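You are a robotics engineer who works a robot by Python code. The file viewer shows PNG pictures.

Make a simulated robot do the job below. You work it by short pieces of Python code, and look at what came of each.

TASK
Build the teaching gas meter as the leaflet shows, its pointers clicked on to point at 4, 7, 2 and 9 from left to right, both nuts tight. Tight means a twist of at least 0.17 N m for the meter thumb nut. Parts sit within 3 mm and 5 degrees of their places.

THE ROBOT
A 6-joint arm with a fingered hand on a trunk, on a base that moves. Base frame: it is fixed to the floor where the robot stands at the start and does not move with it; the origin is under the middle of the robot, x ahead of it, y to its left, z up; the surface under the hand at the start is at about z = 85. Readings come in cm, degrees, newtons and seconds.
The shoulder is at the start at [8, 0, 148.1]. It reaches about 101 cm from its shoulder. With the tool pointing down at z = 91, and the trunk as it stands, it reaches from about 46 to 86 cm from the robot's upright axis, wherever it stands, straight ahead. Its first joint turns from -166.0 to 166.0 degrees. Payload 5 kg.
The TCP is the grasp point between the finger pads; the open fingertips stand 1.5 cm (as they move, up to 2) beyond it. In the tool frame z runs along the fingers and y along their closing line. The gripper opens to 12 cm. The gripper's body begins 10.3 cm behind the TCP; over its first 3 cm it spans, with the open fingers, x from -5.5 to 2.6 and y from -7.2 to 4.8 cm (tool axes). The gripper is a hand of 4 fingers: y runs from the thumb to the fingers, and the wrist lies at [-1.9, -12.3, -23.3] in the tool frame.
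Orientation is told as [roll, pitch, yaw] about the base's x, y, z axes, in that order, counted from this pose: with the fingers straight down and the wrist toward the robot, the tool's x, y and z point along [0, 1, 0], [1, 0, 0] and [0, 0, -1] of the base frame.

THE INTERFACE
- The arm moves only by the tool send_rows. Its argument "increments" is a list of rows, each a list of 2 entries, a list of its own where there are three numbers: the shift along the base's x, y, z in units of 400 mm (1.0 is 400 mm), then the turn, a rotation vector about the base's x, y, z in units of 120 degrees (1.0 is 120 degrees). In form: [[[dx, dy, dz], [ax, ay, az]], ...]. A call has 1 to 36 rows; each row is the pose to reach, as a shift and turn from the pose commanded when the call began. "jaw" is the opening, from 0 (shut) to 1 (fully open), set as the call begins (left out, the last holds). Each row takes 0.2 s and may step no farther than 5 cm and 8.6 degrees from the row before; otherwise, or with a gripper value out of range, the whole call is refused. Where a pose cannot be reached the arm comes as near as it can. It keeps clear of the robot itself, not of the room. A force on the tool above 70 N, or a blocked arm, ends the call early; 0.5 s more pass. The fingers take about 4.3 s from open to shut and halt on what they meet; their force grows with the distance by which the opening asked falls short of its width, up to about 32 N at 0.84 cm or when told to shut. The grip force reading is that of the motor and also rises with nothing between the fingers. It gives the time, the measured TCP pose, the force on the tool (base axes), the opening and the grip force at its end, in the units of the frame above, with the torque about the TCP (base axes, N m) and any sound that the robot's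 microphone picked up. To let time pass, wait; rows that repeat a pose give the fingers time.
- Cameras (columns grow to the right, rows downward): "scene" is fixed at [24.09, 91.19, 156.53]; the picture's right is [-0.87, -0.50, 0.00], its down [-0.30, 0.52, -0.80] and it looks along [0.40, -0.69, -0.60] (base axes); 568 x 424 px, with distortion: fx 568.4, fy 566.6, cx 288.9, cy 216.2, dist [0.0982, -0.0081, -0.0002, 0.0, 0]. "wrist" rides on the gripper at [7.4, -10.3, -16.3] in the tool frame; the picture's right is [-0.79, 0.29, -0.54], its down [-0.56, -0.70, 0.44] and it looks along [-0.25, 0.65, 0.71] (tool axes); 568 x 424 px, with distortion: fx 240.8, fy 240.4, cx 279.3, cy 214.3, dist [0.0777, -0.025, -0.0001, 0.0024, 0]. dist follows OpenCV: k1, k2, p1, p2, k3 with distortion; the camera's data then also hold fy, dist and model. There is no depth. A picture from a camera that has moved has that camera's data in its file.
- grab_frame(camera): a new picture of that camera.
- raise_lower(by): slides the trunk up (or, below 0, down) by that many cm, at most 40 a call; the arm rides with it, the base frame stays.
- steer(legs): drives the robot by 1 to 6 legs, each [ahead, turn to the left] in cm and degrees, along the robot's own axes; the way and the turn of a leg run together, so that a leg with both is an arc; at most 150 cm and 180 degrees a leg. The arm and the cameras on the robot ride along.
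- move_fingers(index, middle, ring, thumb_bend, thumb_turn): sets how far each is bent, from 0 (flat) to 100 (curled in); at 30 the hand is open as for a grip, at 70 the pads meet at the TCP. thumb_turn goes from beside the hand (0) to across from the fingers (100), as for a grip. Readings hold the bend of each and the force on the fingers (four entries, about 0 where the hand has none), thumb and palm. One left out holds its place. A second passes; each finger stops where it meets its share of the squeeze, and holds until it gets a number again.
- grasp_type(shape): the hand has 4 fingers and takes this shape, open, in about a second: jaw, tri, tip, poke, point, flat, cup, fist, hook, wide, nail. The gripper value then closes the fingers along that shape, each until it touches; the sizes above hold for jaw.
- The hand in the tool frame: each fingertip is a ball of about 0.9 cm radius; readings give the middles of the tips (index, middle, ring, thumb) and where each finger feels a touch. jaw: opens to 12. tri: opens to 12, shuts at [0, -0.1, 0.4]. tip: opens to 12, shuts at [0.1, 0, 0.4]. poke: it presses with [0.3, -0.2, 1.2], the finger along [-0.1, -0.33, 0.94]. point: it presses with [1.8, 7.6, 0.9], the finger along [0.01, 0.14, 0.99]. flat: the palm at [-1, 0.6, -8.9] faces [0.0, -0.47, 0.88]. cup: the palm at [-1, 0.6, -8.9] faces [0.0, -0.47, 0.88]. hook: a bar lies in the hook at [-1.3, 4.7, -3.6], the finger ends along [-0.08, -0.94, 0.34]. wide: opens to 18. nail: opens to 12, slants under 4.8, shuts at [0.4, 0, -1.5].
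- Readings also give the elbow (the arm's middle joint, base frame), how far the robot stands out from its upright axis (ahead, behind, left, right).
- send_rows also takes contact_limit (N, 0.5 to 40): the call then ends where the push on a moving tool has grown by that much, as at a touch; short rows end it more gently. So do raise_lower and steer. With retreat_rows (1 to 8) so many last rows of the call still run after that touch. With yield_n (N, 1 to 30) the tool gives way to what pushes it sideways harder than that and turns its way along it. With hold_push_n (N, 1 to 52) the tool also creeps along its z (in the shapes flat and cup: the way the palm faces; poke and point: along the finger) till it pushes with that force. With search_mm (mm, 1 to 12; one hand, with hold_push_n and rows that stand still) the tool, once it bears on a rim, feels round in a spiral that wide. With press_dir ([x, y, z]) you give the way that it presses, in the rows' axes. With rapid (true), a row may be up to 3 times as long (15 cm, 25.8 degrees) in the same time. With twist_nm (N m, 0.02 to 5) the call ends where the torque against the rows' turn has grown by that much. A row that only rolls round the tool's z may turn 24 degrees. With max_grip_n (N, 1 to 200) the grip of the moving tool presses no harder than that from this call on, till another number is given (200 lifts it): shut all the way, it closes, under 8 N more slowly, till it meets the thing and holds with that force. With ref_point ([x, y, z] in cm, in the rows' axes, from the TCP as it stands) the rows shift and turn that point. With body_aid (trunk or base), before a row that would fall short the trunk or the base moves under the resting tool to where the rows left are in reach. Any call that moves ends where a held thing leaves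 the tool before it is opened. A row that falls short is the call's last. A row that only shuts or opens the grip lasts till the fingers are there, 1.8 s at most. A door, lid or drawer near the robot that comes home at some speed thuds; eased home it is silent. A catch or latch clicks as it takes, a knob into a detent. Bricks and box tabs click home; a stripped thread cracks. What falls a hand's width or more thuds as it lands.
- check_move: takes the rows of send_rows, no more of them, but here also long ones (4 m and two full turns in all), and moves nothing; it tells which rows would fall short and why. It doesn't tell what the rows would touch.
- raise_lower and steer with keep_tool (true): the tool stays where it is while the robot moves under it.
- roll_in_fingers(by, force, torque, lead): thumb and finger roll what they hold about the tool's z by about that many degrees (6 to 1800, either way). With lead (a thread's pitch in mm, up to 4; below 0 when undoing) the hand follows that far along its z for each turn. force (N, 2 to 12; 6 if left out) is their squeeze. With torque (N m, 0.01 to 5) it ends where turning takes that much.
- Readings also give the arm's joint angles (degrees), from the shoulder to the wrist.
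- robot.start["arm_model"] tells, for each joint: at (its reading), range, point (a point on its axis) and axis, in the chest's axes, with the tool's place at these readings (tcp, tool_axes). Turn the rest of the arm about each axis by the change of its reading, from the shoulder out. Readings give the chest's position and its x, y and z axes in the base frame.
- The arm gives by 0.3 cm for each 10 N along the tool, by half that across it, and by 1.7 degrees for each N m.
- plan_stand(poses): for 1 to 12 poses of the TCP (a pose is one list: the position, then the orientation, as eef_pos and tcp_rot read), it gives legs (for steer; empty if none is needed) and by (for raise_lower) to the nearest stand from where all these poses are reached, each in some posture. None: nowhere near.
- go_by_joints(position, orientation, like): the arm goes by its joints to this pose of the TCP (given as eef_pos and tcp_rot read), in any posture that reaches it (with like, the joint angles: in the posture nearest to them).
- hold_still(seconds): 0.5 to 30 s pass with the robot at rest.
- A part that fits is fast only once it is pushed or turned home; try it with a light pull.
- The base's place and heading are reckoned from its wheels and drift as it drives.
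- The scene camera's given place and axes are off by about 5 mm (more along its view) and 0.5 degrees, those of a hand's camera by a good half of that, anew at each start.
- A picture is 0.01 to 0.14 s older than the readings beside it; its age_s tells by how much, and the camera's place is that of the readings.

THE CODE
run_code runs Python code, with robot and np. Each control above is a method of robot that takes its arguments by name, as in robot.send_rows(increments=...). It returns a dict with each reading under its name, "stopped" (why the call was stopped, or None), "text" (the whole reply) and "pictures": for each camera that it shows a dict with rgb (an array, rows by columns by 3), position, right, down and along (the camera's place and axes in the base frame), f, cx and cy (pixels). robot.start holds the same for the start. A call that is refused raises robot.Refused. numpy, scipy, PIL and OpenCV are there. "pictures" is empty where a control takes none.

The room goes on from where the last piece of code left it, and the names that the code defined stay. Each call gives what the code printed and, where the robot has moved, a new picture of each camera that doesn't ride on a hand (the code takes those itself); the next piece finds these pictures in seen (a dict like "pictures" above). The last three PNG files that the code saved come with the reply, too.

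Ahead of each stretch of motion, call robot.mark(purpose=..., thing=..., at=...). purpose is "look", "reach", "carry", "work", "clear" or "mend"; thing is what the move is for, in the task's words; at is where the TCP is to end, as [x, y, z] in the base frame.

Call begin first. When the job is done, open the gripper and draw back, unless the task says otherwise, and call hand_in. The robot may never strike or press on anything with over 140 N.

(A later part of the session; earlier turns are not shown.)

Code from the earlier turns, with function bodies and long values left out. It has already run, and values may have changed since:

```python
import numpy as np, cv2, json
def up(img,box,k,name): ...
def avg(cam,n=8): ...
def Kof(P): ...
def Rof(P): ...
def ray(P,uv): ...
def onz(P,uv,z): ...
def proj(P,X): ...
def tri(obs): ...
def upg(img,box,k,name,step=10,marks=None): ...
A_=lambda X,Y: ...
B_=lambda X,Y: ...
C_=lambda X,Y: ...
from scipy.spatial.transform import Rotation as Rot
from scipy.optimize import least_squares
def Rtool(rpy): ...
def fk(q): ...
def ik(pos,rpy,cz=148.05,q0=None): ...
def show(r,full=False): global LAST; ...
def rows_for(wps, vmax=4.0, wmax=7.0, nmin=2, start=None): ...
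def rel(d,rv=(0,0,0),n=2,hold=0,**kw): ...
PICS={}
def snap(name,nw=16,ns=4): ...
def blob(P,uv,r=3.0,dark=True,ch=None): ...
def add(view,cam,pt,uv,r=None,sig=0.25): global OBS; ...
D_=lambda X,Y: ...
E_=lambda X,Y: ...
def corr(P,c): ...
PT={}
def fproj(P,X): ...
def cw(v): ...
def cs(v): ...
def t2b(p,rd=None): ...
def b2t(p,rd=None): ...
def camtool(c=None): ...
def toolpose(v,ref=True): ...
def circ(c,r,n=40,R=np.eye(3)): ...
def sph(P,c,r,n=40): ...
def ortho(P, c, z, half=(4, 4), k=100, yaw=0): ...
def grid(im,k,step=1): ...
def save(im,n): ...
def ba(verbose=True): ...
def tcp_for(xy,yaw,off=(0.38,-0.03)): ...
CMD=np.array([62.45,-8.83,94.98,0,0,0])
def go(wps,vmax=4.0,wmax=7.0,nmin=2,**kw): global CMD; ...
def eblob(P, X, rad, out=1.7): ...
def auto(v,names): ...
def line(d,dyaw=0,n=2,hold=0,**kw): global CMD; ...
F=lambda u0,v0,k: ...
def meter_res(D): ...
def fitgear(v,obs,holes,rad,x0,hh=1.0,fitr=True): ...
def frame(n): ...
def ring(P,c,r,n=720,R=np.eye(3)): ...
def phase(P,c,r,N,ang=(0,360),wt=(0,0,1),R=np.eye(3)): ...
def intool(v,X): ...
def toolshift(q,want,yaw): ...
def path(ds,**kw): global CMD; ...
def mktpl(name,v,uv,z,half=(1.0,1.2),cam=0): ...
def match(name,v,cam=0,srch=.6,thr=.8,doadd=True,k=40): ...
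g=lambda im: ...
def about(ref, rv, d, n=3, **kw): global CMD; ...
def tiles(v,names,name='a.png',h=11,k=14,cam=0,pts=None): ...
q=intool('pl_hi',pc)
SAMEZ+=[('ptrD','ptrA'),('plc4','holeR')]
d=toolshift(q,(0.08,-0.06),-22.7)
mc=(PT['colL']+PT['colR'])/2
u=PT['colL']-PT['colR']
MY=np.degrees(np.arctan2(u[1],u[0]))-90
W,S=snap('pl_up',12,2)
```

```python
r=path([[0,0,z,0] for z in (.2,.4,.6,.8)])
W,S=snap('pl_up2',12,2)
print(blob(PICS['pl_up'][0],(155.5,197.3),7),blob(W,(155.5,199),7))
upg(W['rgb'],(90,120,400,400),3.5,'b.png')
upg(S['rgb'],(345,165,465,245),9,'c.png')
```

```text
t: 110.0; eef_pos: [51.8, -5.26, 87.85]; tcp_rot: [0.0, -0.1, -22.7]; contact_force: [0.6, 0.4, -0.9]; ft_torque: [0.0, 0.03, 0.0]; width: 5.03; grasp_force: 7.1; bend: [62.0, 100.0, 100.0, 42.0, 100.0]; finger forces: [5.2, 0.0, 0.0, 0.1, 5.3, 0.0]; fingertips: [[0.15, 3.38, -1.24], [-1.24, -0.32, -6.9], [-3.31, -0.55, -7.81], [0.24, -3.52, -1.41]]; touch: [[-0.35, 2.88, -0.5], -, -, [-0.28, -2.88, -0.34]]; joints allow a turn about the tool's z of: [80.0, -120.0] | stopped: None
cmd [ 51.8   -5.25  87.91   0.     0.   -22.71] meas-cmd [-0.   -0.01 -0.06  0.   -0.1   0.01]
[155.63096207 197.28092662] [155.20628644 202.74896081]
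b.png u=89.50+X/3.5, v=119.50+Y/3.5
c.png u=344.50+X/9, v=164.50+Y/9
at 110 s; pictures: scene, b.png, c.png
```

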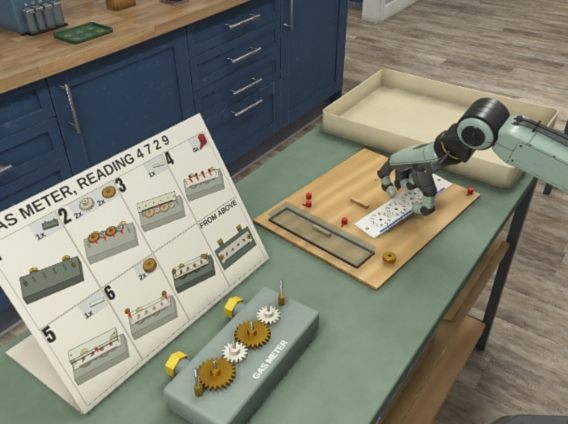

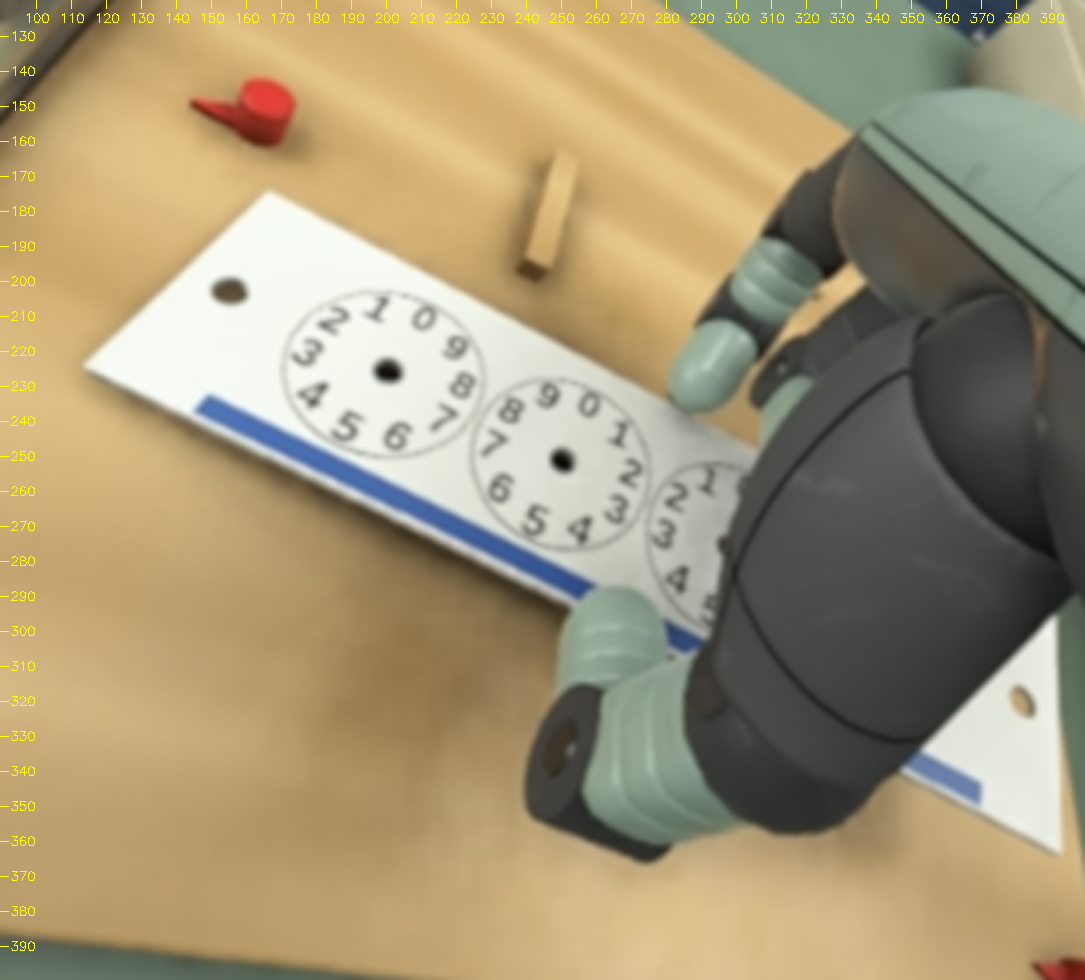

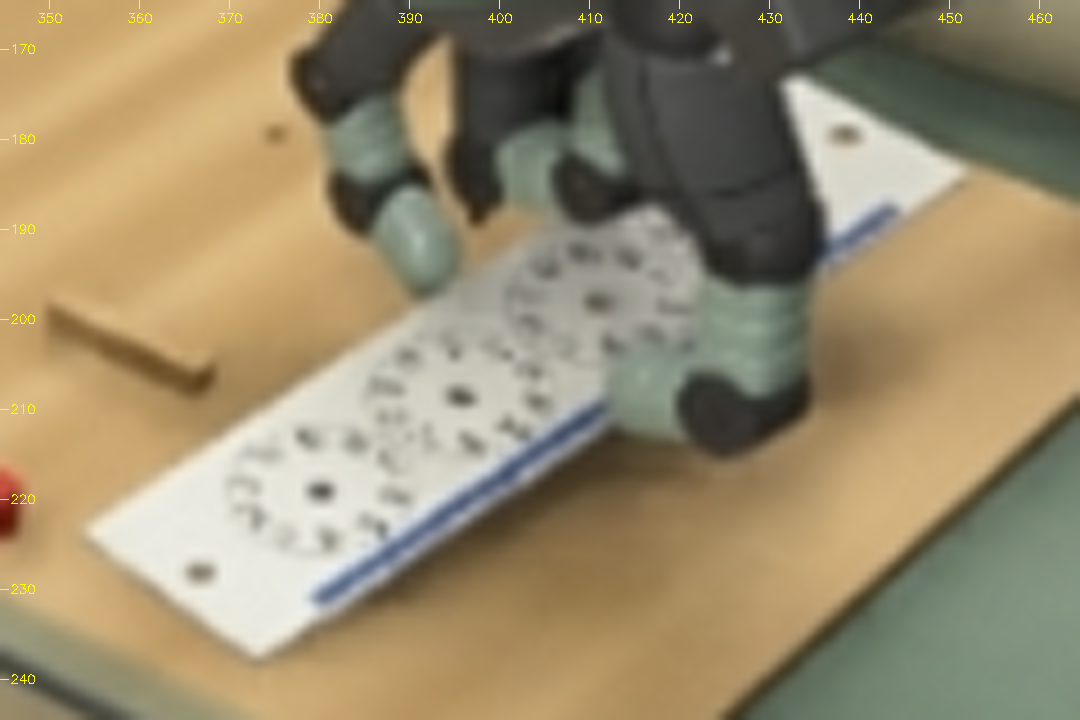

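```python
def ortho3(P,c,R,half,k):
    hx,hy=half;n=int(round(2*hx*k));m=int(round(2*hy*k));a=hx-(np.arange(n)+.5)/k;b=hy-(np.arange(m)+.5)/k
    A,B=np.meshgrid(a,b,indexing='ij');X=np.array(c)+A[...,None]*R[:,0]+B[...,None]*R[:,1]
    u=fproj(P,X).reshape(n,m,2).astype(np.float32);return cv2.remap(P['rgb'],u[...,0],u[...,1],cv2.INTER_CUBIC)
Rz=lambda a:Rot.from_euler('z',a,degrees=True).as_matrix()
ba(['ptrD'])
pc0=(PT['holeL']+PT['holeR'])/2;u=PT['holeL']-PT['holeR'];PR0=Rz(np.degrees(np.arctan2(u[1],u[0]))-90)
K=50;T0=ortho3(cw('pl_hi'),pc0,PR0,(4,12.5),K)
save(grid(T0,K),'a.png')
Gm=T0.astype(float)[...,2]
def edge1(v,x):
    g=np.abs(np.gradient(v));g=np.clip(g-.3*g.max(),0,None);return (g*x).sum()/g.sum()
a=4-(np.arange(400)+.5)/K;b=12.5-(np.arange(1250)+.5)/K
for y0 in(10,7,4):
    m=abs(b-y0)<.7;print('top edge',y0,edge1(Gm[abs(a-2.9)<.45][:,m].mean(1),a[abs(a-2.9)<.45]).round(3))
m=abs(b-10.2)<.7;print('bot',edge1(Gm[abs(a+2.9)<.45][:,m].mean(1),a[abs(a+2.9)<.45]))
m=abs(a)<2.3;print('left',edge1(Gm[m][:,abs(b-11.33)<.45].mean(0),b[abs(b-11.33)<.45]))
Gr=T0.astype(float)[...,0];m=abs(a+2.55)<.1;print('stripe end',edge1(Gr[m][:,abs(b-8.8)<.45].mean(0),b[abs(b-8.8)<.45]))
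for y0 in (10.3,6.6):
    m=abs(a)<.06;print('hole',[edge1(Gm[m][:,abs(b-y0-s)<.22].mean(0),b[abs(b-y0-s)<.22]).round(3) for s in(-.32,.32)])
```

```text
w [ 0.46 -0.04  0.24 -0.31 -0.06  0.17] sd [0.05 0.05 0.08 0.11 0.11 0.07] s [ 0.58 -0.37 -0.25 -0.21  0.21  0.45] cost 56.6 n 152
p3_lo2 [-0.02  0.01  0.02 -0.    0.01 -0.01]
g4_hi [ 0.02  0.03 -0.01  0.02 -0.01  0.  ]
p4_lo [ 0.12  0.05  0.07  0.04 -0.1   0.03]
pl_hi [ 0.06 -0.01 -0.04 -0.03 -0.02  0.04]
ptrD [ 41.72 -19.45  87.27] [0.07 0.14 0.09] [0.1, 0.5]
top edge 10 2.908
top edge 7 2.906
top edge 4 2.91
bot -2.8963631943600343
left 11.289650826008417
stripe end 9.179065583284967
hole [np.float64(9.951), np.float64(10.623)]
hole [np.float64(6.333), np.float64(6.911)]
at 110 s; pictures: a.png
```

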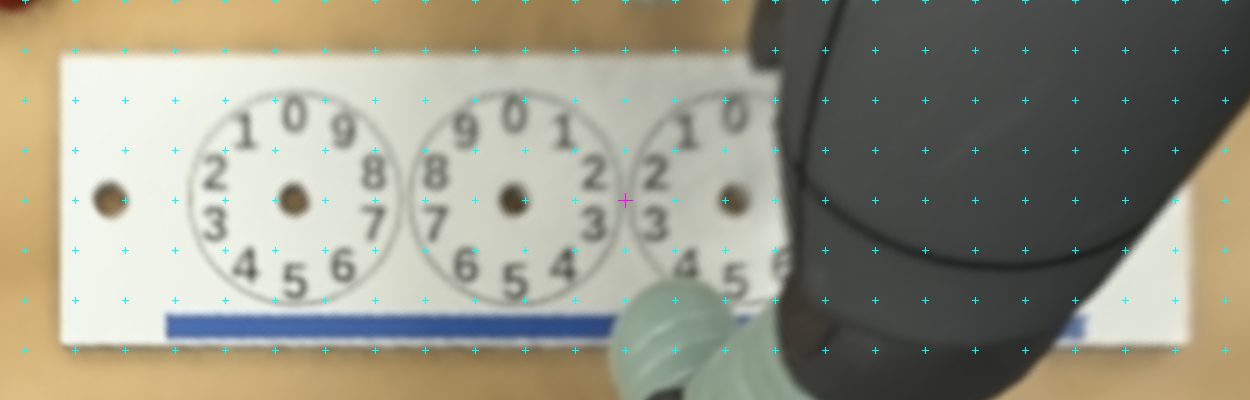

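```python
TP=T0.astype(np.float32).mean(2).copy();J=lambda y:int(round((12.5-y)*K));I=lambda x:int(round((4-x)*K))
TP[I(-1.5):,J(.9):J(0)]=TP[I(-1.5):,J(4.45):J(4.4)].mean(1)[:,None]
TP[:,J(0):J(-8.8)]=TP[:,J(8.8):J(0)];TP[:,J(-8.8):]=TP[:,:J(8.8)][:,::-1]
FEAT=[((0,10.3),(.6,.6)),((0,-10.3),(.6,.6)),((-2.35,9.2),(.45,.6)),((-2.35,-9.2),(.45,.6))]
for y0 in(6.6,2.2,-2.2,-6.6):
    FEAT+=[((1.5,y0),(.6,1.3)),((-1.5,y0),(.6,1.3)),((0,y0+1.55),(1.,.55)),((0,y0-1.55),(1.,.55))]
def ncc(Im,T):
    M=cv2.matchTemplate(Im,T,cv2.TM_CCOEFF_NORMED);i,j=np.unravel_index(M.argmax(),M.shape)
    if i in(0,M.shape[0]-1) or j in(0,M.shape[1]-1): return 0,0,0
    pk=lambda a,b,c:.5*(a-c)/(a-2*b+c)
    return M.max(),i+pk(*M[i-1:i+2,j])-(M.shape[0]-1)/2,j+pk(*M[i,j-1:j+2])-(M.shape[1]-1)/2
def platepose(P,c,R,srch=(.5,.3,.2),thr=.8,feats=None,vb=True,blur=0):
    c=np.array(c,float);TT=cv2.GaussianBlur(TP,(0,0),blur) if blur else TP
    for s in srch:
        X=[];U=[]
        for (x,y),(hx,hy) in (feats or FEAT):
            T=TT[I(x+hx):I(x+hx)+int(round(2*hx*K)),J(y+hy):J(y+hy)+int(round(2*hy*K))]
            x=4-(I(x+hx)+T.shape[0]/2)/K;y=12.5-(J(y+hy)+T.shape[1]/2)/K
            p=c+R@[x,y,0];Im=ortho3(P,p,R,(hx+s,hy+s),K).astype(np.float32).mean(2);m,di,dj=ncc(Im,T)
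            if m>thr: X.append([x,y,0]);U.append(fproj(P,p+R@[-di/K,-dj/K,0])[0])
        X=np.array(X);U=np.array(U)
        f=lambda z:(fproj(P,c+z[:3]+X@(Rot.from_rotvec(z[3:]).as_matrix()@R).T)-U).ravel()
        r=least_squares(f,np.zeros(6),loss='soft_l1',f_scale=.2);c=c+r.x[:3];R=Rot.from_rotvec(r.x[3:]).as_matrix()@R
    if vb: print('n',len(X),'ymin',X[:,1].min().round(1),'med res',np.median(np.abs(r.fun)).round(2),'c',c.round(2),'rpy',Rot.from_matrix(R).as_euler('xyz',degrees=True).round(2))
    return c,R
Rx=lambda a:Rot.from_euler('x',a,degrees=True).as_matrix()
PP={}
for v,dz,a in(('pl_grip',0,0),('pl_up',1.4,-7),('pl_up2',2.15,-11)):
    c,R=platepose(cw(v),pc0+[0,0,dz],PR0@Rx(a));p,Rt=toolpose(v);PP[v]=((c-p)@Rt,Rt.T@R);print(PP[v][0].round(3),PP[v][1][:,1].round(3),PP[v][1][:,0].round(3))
for a_,b_ in(('pl_up','pl_up2'),('pl_grip','pl_up2')):
    (c1,R1),(c2,R2)=PP[a_],PP[b_];dv=R2[:,1]-R1[:,1];print('pivot y',-(c2-c1)@dv/(dv@dv))
```

```text
n 12 ymin -9.2 med res 0.03 c [51.84 -5.12 86.24] rpy [ 1.000e-02  1.000e-02 -2.316e+01]
[ 0.092 -0.02  -0.568] [1.    0.004 0.002] [-0.004  1.     0.004]
n 13 ymin -10.3 med res 0.06 c [51.7  -5.11 87.67] rpy [ -6.99  -0.27 -23.19]
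[ 0.111 -0.03  -0.492] [0.992 0.005 0.123] [-0.005  1.    -0.   ]
n 13 ymin -10.3 med res 0.04 c [51.89 -5.13 88.58] rpy [-10.88   0.08 -23.13]
[ 0.117 -0.029 -0.457] [0.982 0.005 0.19 ] [-0.006  1.     0.005]
pivot y -0.5071504483402396
pivot y -0.5782720854082309
at 110 s; pictures: none, as the robot has not moved
```

```python
d=PR0[:,1]*0.55
robot.mark(purpose='mend',thing='dial plate',at=[CMD[0]+d[0],CMD[1]+d[1],85.6])
path([[0,0,-z,0] for z in (.5,1.1,1.6,1.95,2.12)])
path([[0,0,.05,0],[0,0,.15,0]],jaw=5.38/12)
path([[d[0]*.5,d[1]*.5,.05,-.2],[d[0],d[1],.05,-.3],[d[0],d[1],-.08,-.3]])
path([[0,0,-z,0] for z in (.2,.32,.38,.38,.38)],jaw=0,max_grip_n=10)
W,S=snap('pl_grip2',12,2)
v='pl_grip2';c,R=platepose(cw(v),pc0,PR0);p,Rt=toolpose(v);PP[v]=((c-p)@Rt,Rt.T@R);print(PP[v][0].round(3),PP[v][1][:,1].round(3),PP[v][1][:,0].round(3))
upg(W['rgb'],(215,200,325,340),6,'b.png')
```

```text
t: 111.3; eef_pos: [51.86, -5.47, 85.62]; tcp_rot: [0.0, -0.1, -22.7]; contact_force: [0.5, -1.1, -0.3]; ft_torque: [0.04, 0.0, 0.02]; width: 5.03; grasp_force: 7.2; bend: [61.0, 100.0, 100.0, 42.0, 100.0]; finger forces: [5.9, 0.1, 0.0, 0.1, 5.9, 0.0]; fingertips: [[0.15, 3.38, -1.24], [-1.24, -0.32, -6.9], [-3.31, -0.55, -7.81], [0.27, -3.48, -1.42]]; touch: [[-0.44, 2.98, -0.52], -, -, [-0.23, -2.84, -0.4]]; joints allow a turn about the tool's z of: [90.0, -130.0] | stopped: None
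cmd [ 51.8   -5.25  85.79   0.     0.   -22.71] meas-cmd [ 0.06 -0.22 -0.17  0.   -0.1   0.01]
t: 112.2; eef_pos: [51.72, -5.23, 85.89]; tcp_rot: [0.0, -0.1, -22.7]; contact_force: [0.1, 0.0, 0.2]; ft_torque: [0.0, -0.01, 0.03]; width: 5.25; grasp_force: 0.1; bend: [59.0, 98.0, 100.0, 41.0, 100.0]; finger forces: [0.0, 0.1, 0.0, 0.1, 0.1, 0.1]; fingertips: [[0.26, 3.52, -1.13], [-1.12, -0.41, -6.52], [-3.34, -0.72, -7.4], [0.22, -3.66, -1.22]]; joints allow a turn about the tool's z of: [90.0, -130.0] | stopped: None
cmd [ 51.8   -5.25  85.94   0.     0.   -22.71] meas-cmd [-0.08  0.02 -0.05  0.   -0.1   0.01]
t: 113.1; eef_pos: [52.02, -4.78, 85.77]; tcp_rot: [0.1, -0.2, -22.7]; contact_force: [-0.2, 0.3, 1.3]; ft_torque: [-0.01, -0.07, -0.04]; width: 5.33; grasp_force: 0.0; bend: [59.0, 94.0, 96.0, 41.0, 100.0]; finger forces: [1.4, 0.0, 0.0, 0.1, 0.1, 0.0]; fingertips: [[0.13, 3.62, -0.98], [-1.22, -0.4, -5.78], [-3.29, -0.76, -6.58], [0.07, -3.71, -1.16]]; touch: [[0.71, 3.18, -0.02], -, -, -]; joints allow a turn about the tool's z of: [90.0, -130.0] | stopped: None
cmd [ 52.01  -4.74  85.86   0.     0.   -23.01] meas-cmd [ 0.01 -0.04 -0.09  0.1  -0.2   0.31]
t: 114.6; eef_pos: [52.01, -4.81, 85.57]; tcp_rot: [0.1, -0.2, -22.8]; contact_force: [0.8, -0.5, 2.9]; mean force: [0.87, -0.49, 3.08]; ft_torque: [-0.02, -0.02, -0.03]; width: 5.06; grasp_force: 10.4; bend: [62.0, 99.0, 100.0, 42.0, 100.0]; finger forces: [9.1, 0.0, 0.0, 0.1, 8.2, 0.1]; fingertips: [[0.23, 3.4, -1.18], [-1.15, -0.52, -6.58], [-3.32, -0.65, -7.32], [0.22, -3.55, -1.4]]; touch: [[-0.31, 2.9, -0.46], -, -, [-0.25, -2.79, -0.23]]; joints allow a turn about the tool's z of: [90.0, -140.0] | stopped: None
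cmd [ 52.01  -4.74  85.48   0.     0.   -23.01] meas-cmd [-0.   -0.07  0.09  0.1  -0.2   0.21]
n 13 ymin -10.3 med res 0.03 c [51.89 -5.09 86.31] rpy [ -0.03   0.04 -24.4 ]
[-0.404 -0.024 -0.56 ] [1.    0.026 0.003] [-0.026  1.     0.007]
b.png u=214.50+X/6, v=199.50+Y/6
at 115 s; pictures: scene, b.png
```

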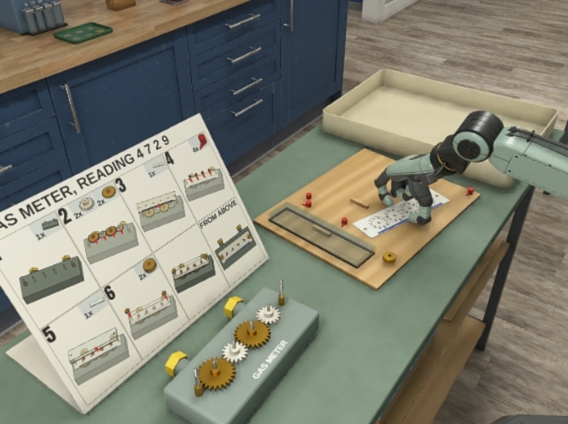

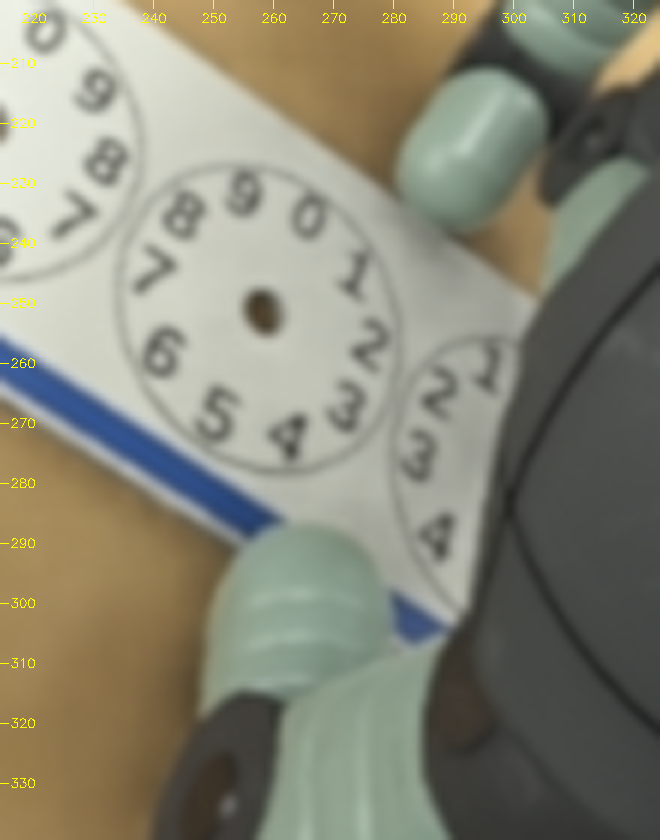

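```python
robot.mark(purpose='carry',thing='dial plate',at=[mc[0],mc[1],91.1])
r=path([[0,0,z,0] for z in (.2,.45,.8,1.2,1.6,1.9,2.0)])
W,S=snap('pl_up3',12,2)
def plate_in(v,prev):
    p,Rt=toolpose(v);c,R=platepose(cw(v),p+Rt@PP[prev][0],Rt@PP[prev][1]);PP[v]=((c-p)@Rt,Rt.T@R);print(PP[v][0].round(3),PP[v][1][:,1].round(3),PP[v][1][:,0].round(3));return c,R
c,R=plate_in('pl_up3','pl_grip2')
upg(W['rgb'],(90,120,400,400),3,'b.png')
```

```text
t: 116.2; eef_pos: [52.06, -4.84, 87.5]; tcp_rot: [0.0, -0.1, -22.7]; contact_force: [0.3, -0.6, -1.1]; ft_torque: [0.0, 0.0, 0.02]; width: 5.06; grasp_force: 10.2; bend: [62.0, 100.0, 100.0, 42.0, 100.0]; finger forces: [8.1, 0.0, 0.1, 0.0, 8.2, 0.0]; fingertips: [[0.23, 3.4, -1.18], [-1.13, -0.16, -6.98], [-3.38, -0.46, -7.67], [0.22, -3.55, -1.4]]; touch: [[-0.41, 2.91, -0.47], -, -, [-0.33, -2.9, -0.3]]; joints allow a turn about the tool's z of: [80.0, -130.0] | stopped: None
cmd [ 52.01  -4.74  87.48   0.     0.   -23.01] meas-cmd [ 0.05 -0.1   0.02  0.   -0.1   0.31]
n 13 ymin -10.3 med res 0.02 c [51.73 -5.17 87.98] rpy [ -0.94   0.19 -24.37]
[-0.402 -0.028 -0.549] [0.999 0.025 0.019] [-0.025  1.     0.005]
b.png u=89.50+X/3, v=119.50+Y/3
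at 116 s; pictures: scene, b.png
```

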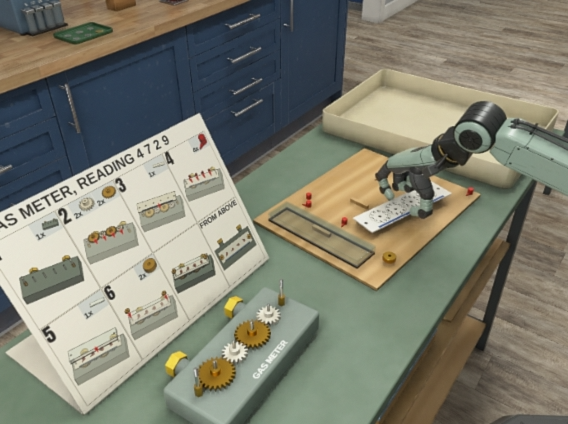

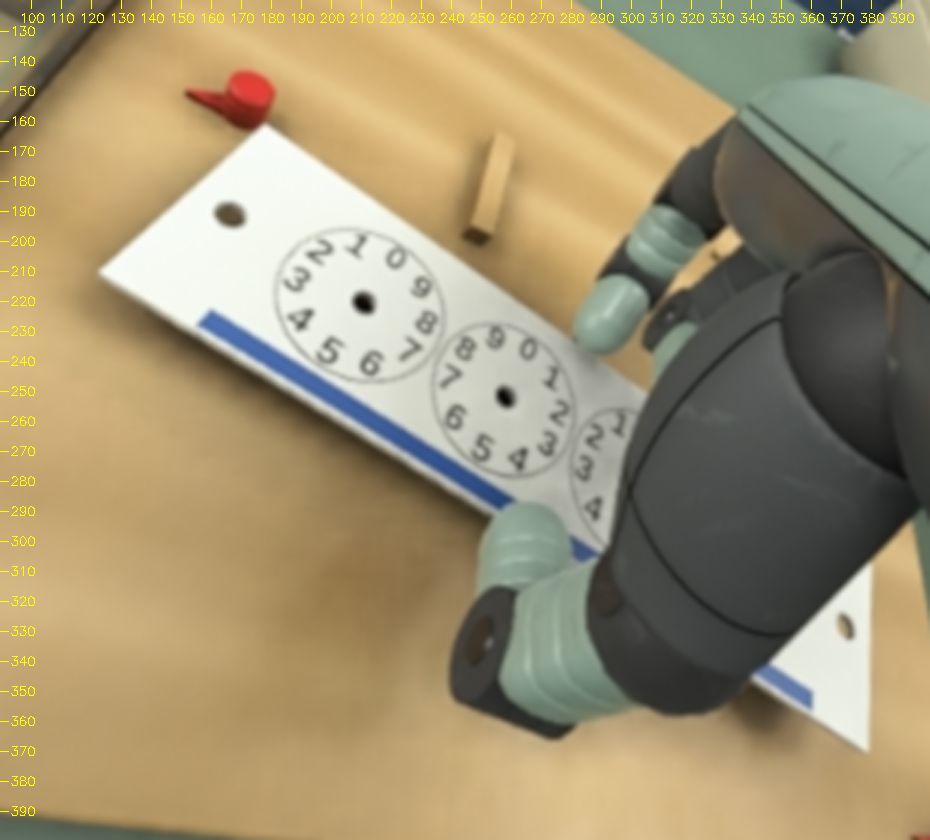

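```python
yaw=MY+1.45;t=tcp_for(mc,yaw,(-0.40,-0.03))
go([[52.5,-2,94,-22],[55,16,100,-13],[58,38,100,yaw-1.5],[t[0],t[1],97,yaw]],vmax=3.4)
W,S=snap('pm_hi')
for n_ in('tx1','tx2','tx3'): match(n_,'pm_hi')
ba(['colL'])
c,R=plate_in('pm_hi','pl_up3')
upg(W['rgb'],(90,120,420,424),3.3,'b.png',marks=fproj(cw('pm_hi'),[PT[k] for k in('studL','colL','pt1','pt4','pt2','pt3','colR','studR','baseR')]))
upg(S['rgb'],(150,240,330,410),6,'c.png')
```

```text
t: 122.2; eef_pos: [58.51, 44.73, 96.83]; tcp_rot: [-0.3, 0.2, -1.4]; contact_force: [-0.6, -0.3, -0.8]; ft_torque: [0.0, 0.02, 0.04]; width: 5.06; grasp_force: 10.5; bend: [62.0, 100.0, 100.0, 42.0, 100.0]; finger forces: [8.2, 0.0, 0.1, 0.0, 8.1, 0.1]; fingertips: [[0.23, 3.4, -1.18], [-1.13, -0.16, -6.98], [-3.38, -0.46, -7.67], [0.22, -3.55, -1.4]]; touch: [[-0.33, 2.94, -0.47], -, -, [-0.31, -2.89, -0.31]]; joints allow a turn about the tool's z of: [60.0, -120.0] | stopped: None
cmd [58.57 44.61 97.    0.    0.   -1.21] meas-cmd [-0.06  0.12 -0.17 -0.3   0.2  -0.19]
tx1 [ 0.06 -0.01] 0.94; tx2 [ 0.05 -0.01] 0.88; tx3 no 0.41; w [ 0.46 -0.04  0.25 -0.31 -0.06  0.16] sd [0.05 0.05 0.08 0.11 0.11 0.07] s [ 0.57 -0.38 -0.24 -0.21  0.2   0.45] cost 56.9 n 154
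g4_hi [ 0.02  0.03 -0.01  0.02 -0.01  0.  ]
p4_lo [ 0.12  0.05  0.08  0.04 -0.11  0.03]
pl_hi [ 0.06 -0.01 -0.04 -0.03 -0.02  0.04]
pm_hi [-0.02  0.02 -0.03  0.03  0.02 -0.  ]
colL [59.03 54.49 91.43] [0.06 0.05 0.08] [0.3, 0.3, 0.1, 0.3, 0.4, 0.1, 0.2]
n 13 ymin -10.3 med res 0.03 c [58.46 44.21 97.51] rpy [-1.3   0.5  -2.83]
[-0.405 -0.033 -0.553] [1.    0.024 0.018] [-0.024  1.     0.007]
b.png u=89.50+X/3.3, v=119.50+Y/3.3
c.png u=149.50+X/6, v=239.50+Y/6
at 122 s; pictures: scene, b.png, c.png
```

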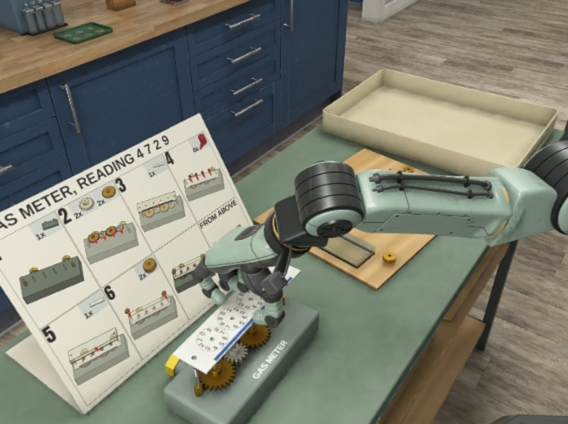

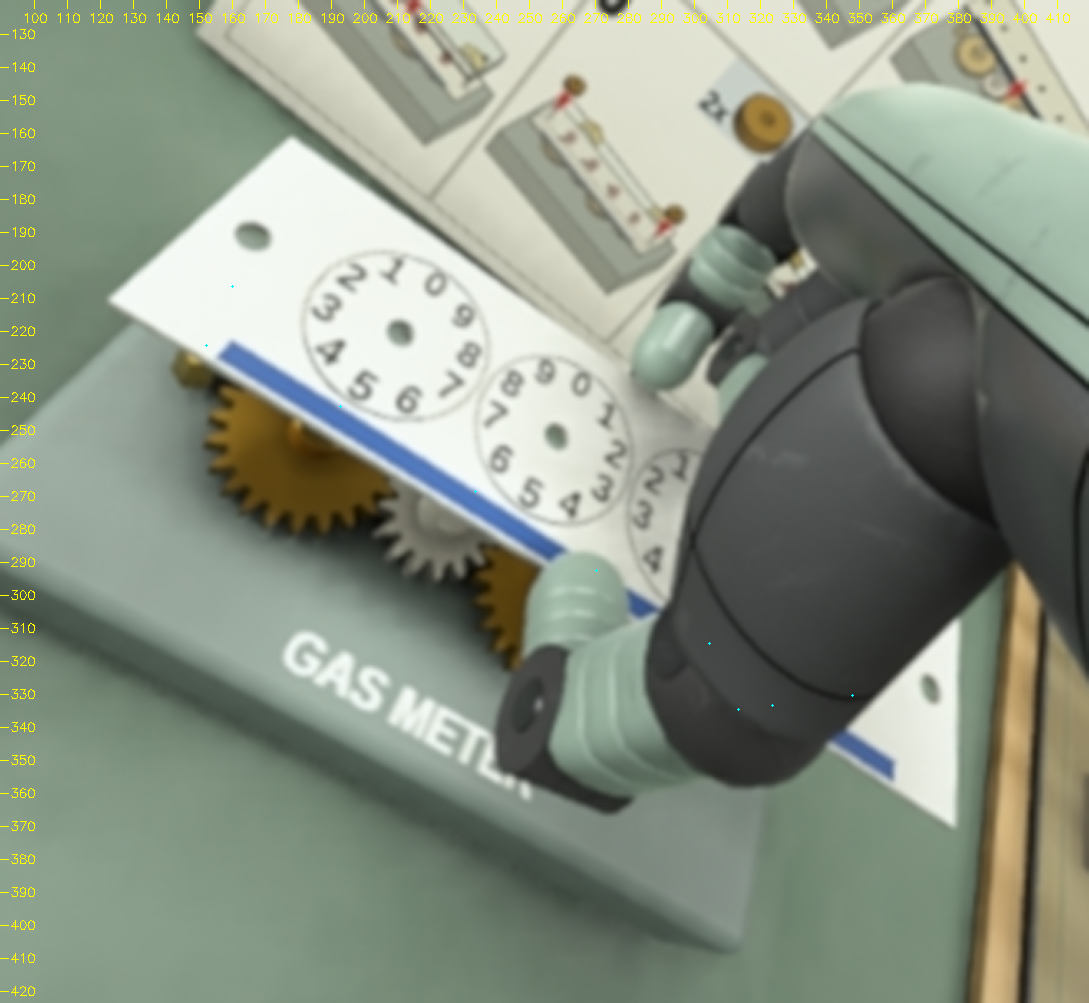

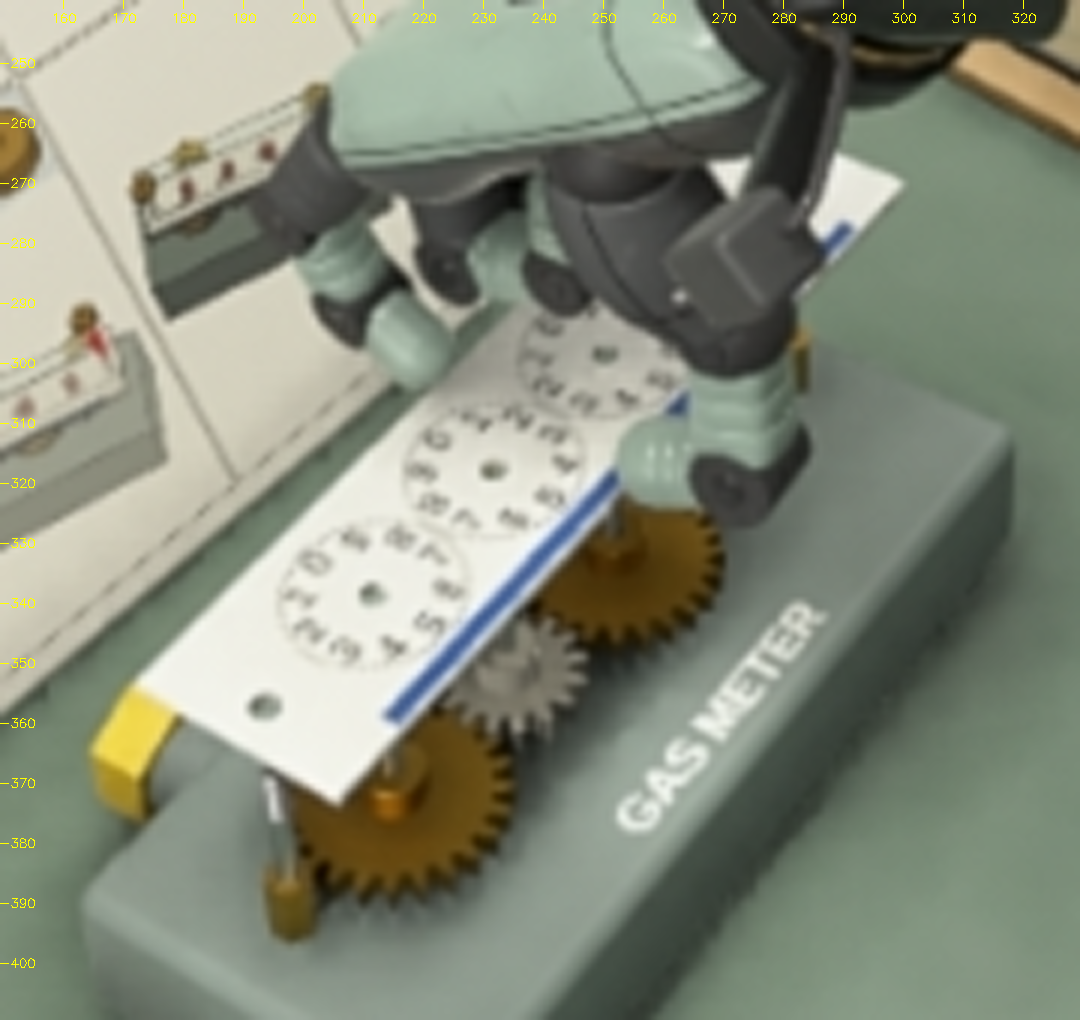

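```python
about(c,[1.0,-.3,MY+2.83],[mc[0]-c[0],mc[1]-c[1],-1.95],5)
W,S=snap('pm_lo')
for n_ in('tx1','tx2','tx3'): match(n_,'pm_lo')
ba(['colL'])
c,R=plate_in('pm_lo','pm_hi')
print('L',PT['studL']-(c+R[:,1]*10.3),'R',PT['studR']-(c-R[:,1]*10.3))
for y in(10.3,6.6,2.2,-2.2):
    h=fproj(cs('pm_lo'),c+R[:,1]*y)[0];print(y,(blob(S,h,3.5)-h).round(2))
tiles('pm_lo',['studL','studR'],'a.png')
upg(W['rgb'],(90,120,420,424),3.3,'b.png',marks=fproj(cw('pm_lo'),[PT[k] for k in('studL','colL','pt1','pt4','pt2','pt3','colR','studR','baseR')]))
upg(S['rgb'],(150,240,330,410),6,'c.png')
```

```text
t: 123.4; eef_pos: [58.57, 44.67, 94.91]; tcp_rot: [0.9, -0.1, -0.9]; contact_force: [0.2, 0.3, -0.7]; ft_torque: [0.02, -0.01, 0.0]; width: 5.06; grasp_force: 9.7; bend: [62.0, 100.0, 100.0, 42.0, 100.0]; finger forces: [8.1, 0.1, 0.0, 0.1, 8.2, 0.1]; fingertips: [[0.23, 3.4, -1.18], [-1.13, -0.16, -6.98], [-3.38, -0.46, -7.67], [0.22, -3.55, -1.4]]; touch: [[-0.28, 2.84, -0.5], -, -, [-0.31, -2.96, -0.35]]; joints allow a turn about the tool's z of: [50.0, -120.0] | stopped: None
cmd [58.65 44.61 95.06  1.01 -0.28 -1.04] meas-cmd [-0.08  0.06 -0.15 -0.11  0.18  0.14]
tx1 [-0.06  0.04] 0.95; tx2 [-0.07  0.04] 0.86; tx3 no 0.24; w [ 0.46 -0.04  0.25 -0.31 -0.06  0.17] sd [0.05 0.05 0.08 0.11 0.11 0.07] s [ 0.58 -0.37 -0.25 -0.21  0.21  0.45] cost 57.3 n 156
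p4_lo [ 0.12  0.05  0.07  0.04 -0.1   0.03]
pl_hi [ 0.06 -0.01 -0.04 -0.03 -0.02  0.04]
pm_hi [-0.02  0.02 -0.03  0.03  0.02 -0.  ]
pm_lo [ 0.04 -0.02  0.02 -0.03 -0.03  0.01]
colL [59.02 54.5  91.43] [0.06 0.05 0.08] [0.3, 0.3, 0.1, 0.3, 0.4, 0.1, 0.2]
n 13 ymin -10.3 med res 0.03 c [58.51 44.3  95.68] rpy [ 0.13  0.22 -2.37]
[-0.404 -0.028 -0.551] [1.    0.024 0.015] [-0.025  1.     0.008]
L [ 0.08263877 -0.09044568 -0.81375136] R [-0.02076047 -0.09020109 -0.76673985]
10.3 [-0.14  0.49]
6.6 [-0.53  0.27]
2.2 [-0.39  0.36]
-2.2 [-0.34 -0.02]
b.png u=89.50+X/3.3, v=119.50+Y/3.3
c.png u=149.50+X/6, v=239.50+Y/6
at 123 s; pictures: scene, a.png, b.png, c.png
```

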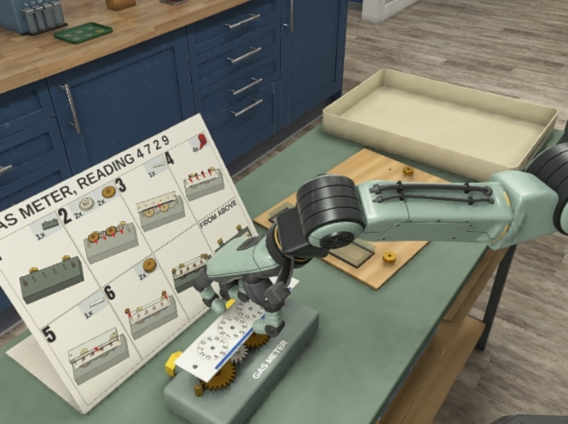

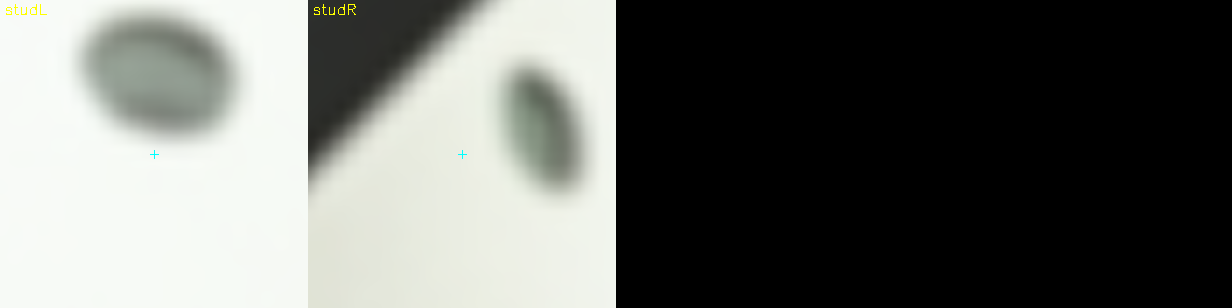

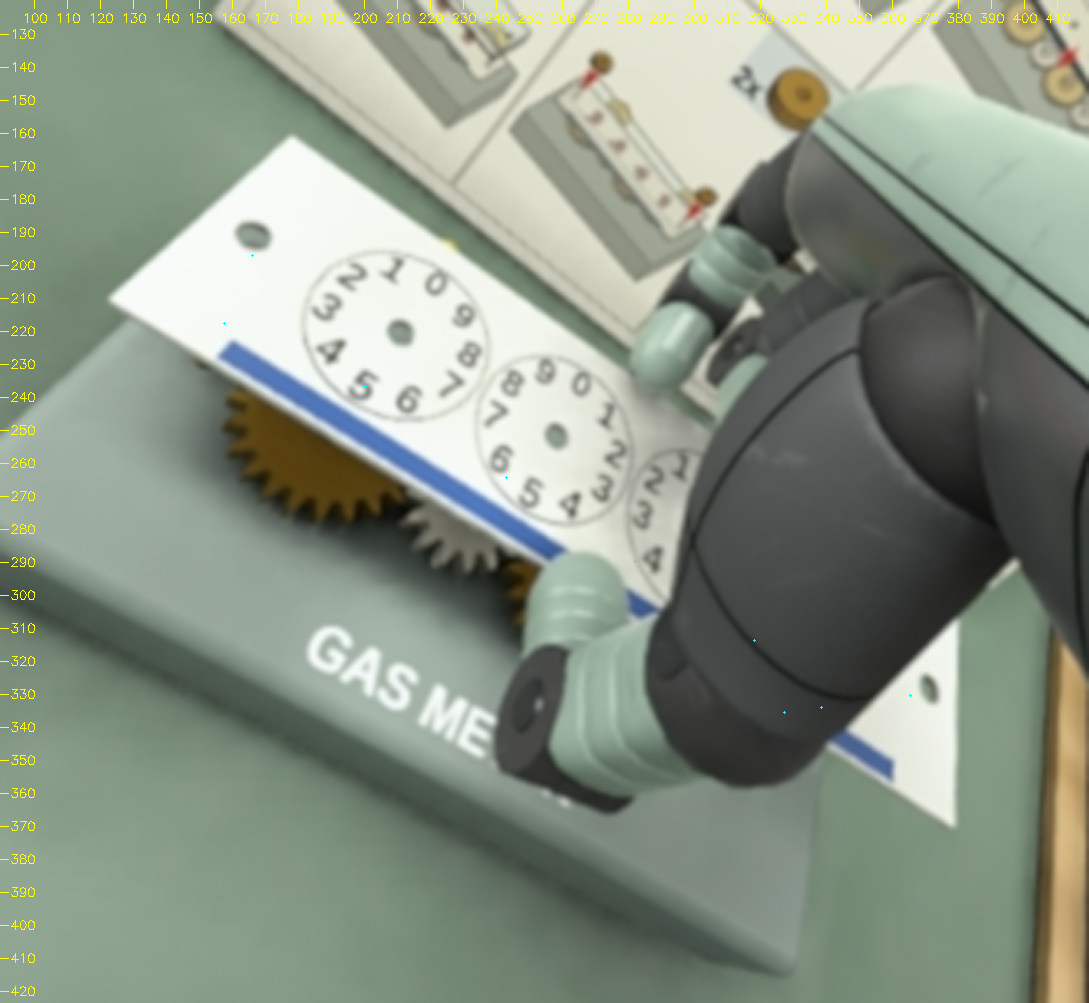

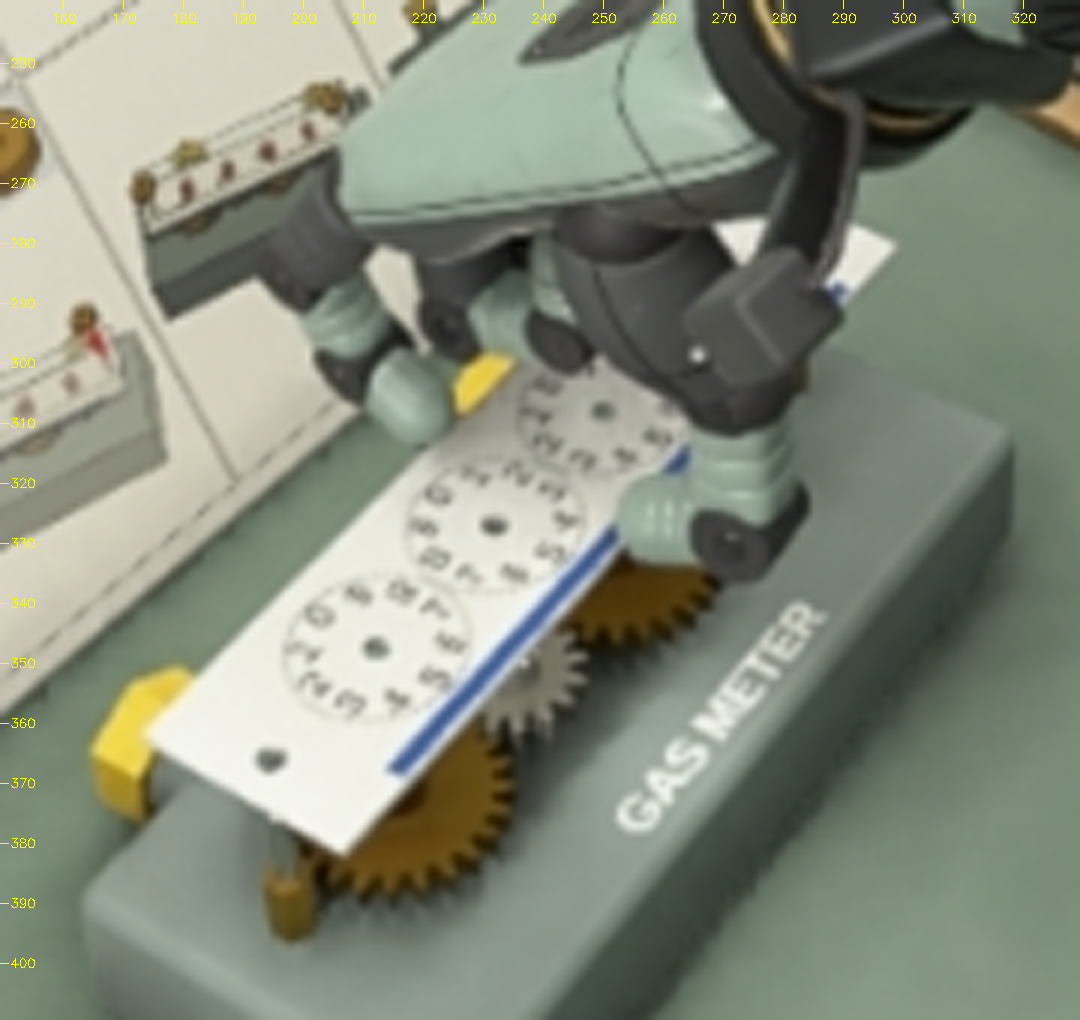

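```python
r=path([[.02,-.11,-z,-.25] for z in (.15,.35,.5,.65,.8,.95,1.1,1.25)],contact_limit=2.5)
W,S=snap('pm_in',12,2)
for n_ in('tx1','tx2'): match(n_,'pm_in')
ba(False)
c,R=plate_in('pm_in','pm_lo')
print('L',PT['studL']-(c+R[:,1]*10.3),'R',PT['studR']-(c-R[:,1]*10.3))
tiles('pm_in',['studL','studR'],'a.png')
```

```text
t: 125.4; eef_pos: [58.58, 44.49, 93.76]; tcp_rot: [0.9, -0.1, -1.4]; contact_force: [0.2, -0.9, -0.7]; ft_torque: [-0.02, -0.01, 0.02]; width: 5.06; grasp_force: 10.0; bend: [62.0, 100.0, 100.0, 42.0, 100.0]; finger forces: [8.1, 0.0, 0.1, 0.1, 8.0, 0.0]; fingertips: [[0.23, 3.4, -1.18], [-1.13, -0.16, -6.98], [-3.38, -0.46, -7.67], [0.22, -3.55, -1.4]]; touch: [[-0.39, 2.91, -0.54], -, -, [-0.32, -2.99, -0.32]]; joints allow a turn about the tool's z of: [50.0, -120.0] | stopped: None
cmd [58.67 44.5  93.81  1.01 -0.28 -1.29] meas-cmd [-0.09 -0.01 -0.05 -0.11  0.18 -0.11]
tx1 [ 0.01 -0.04] 0.96; tx2 no 0.74; w [ 0.46 -0.04  0.24 -0.31 -0.06  0.17] sd [0.05 0.05 0.08 0.11 0.11 0.07] s [ 0.58 -0.37 -0.25 -0.21  0.21  0.45] cost 57.4 n 157
n 12 ymin -9.2 med res 0.04 c [58.49 44.12 94.4 ] rpy [-0.28  0.11 -2.99]
[-0.402 -0.028 -0.552] [0.999 0.026 0.024] [-0.026  1.     0.004]
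L [-0.01353452  0.09354608  0.53821839] R [0.10480229 0.08444841 0.44112882]
at 125 s; pictures: scene, a.png
```

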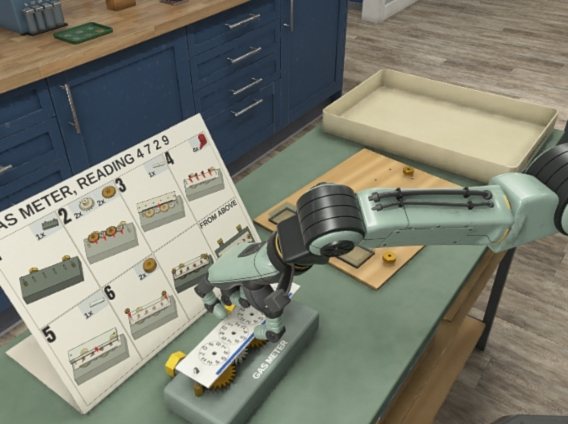

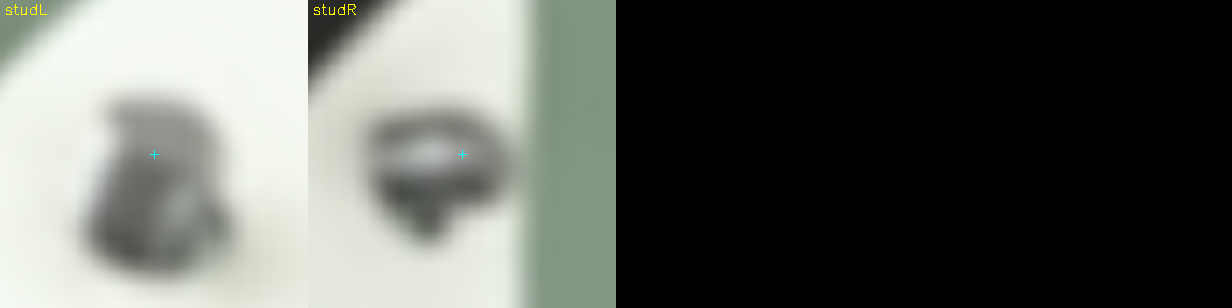

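```python
r=path([[.03,.06,-z,.1] for z in (.25,.6,.95,1.25,1.45,1.65,1.85,2.05,2.25,2.42,2.55,2.67)],contact_limit=2.5)
W,S=snap('pm_dn',12,2)
for n_ in('tx1','tx2'): match(n_,'pm_dn')
ba(False)
c,R=plate_in('pm_dn','pm_in')
upg(W['rgb'],(90,120,420,424),3.3,'b.png')
```

```text
t: 128.2; eef_pos: [58.62, 44.48, 91.2]; tcp_rot: [1.0, -0.2, -1.4]; contact_force: [-0.6, -0.9, 0.5]; ft_torque: [-0.01, -0.02, 0.04]; width: 5.06; grasp_force: 10.6; bend: [62.0, 100.0, 100.0, 42.0, 100.0]; finger forces: [7.8, 0.0, 0.0, 0.0, 8.4, 0.1]; fingertips: [[0.23, 3.4, -1.18], [-1.13, -0.16, -6.98], [-3.38, -0.46, -7.67], [0.22, -3.55, -1.4]]; touch: [[-0.35, 2.84, -0.53], -, -, [-0.26, -2.93, -0.25]]; joints allow a turn about the tool's z of: [50.0, -110.0] | stopped: None
cmd [58.7  44.56 91.14  1.01 -0.28 -1.19] meas-cmd [-0.08 -0.08  0.06 -0.01  0.08 -0.21]
tx1 [-0.09 -0.11] 0.96; tx2 no 0.42; w [ 0.45 -0.05  0.23 -0.31 -0.05  0.18] sd [0.05 0.05 0.08 0.11 0.11 0.07] s [ 0.59 -0.38 -0.24 -0.21  0.21  0.47] cost 58.9 n 158
n 12 ymin -10.3 med res 0.04 c [58.54 44.14 91.87] rpy [ 0.02  0.24 -2.68]
[-0.394 -0.039 -0.566] [1.    0.022 0.019] [-0.022  1.     0.008]
b.png u=89.50+X/3.3, v=119.50+Y/3.3
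at 128 s; pictures: scene, b.png
```

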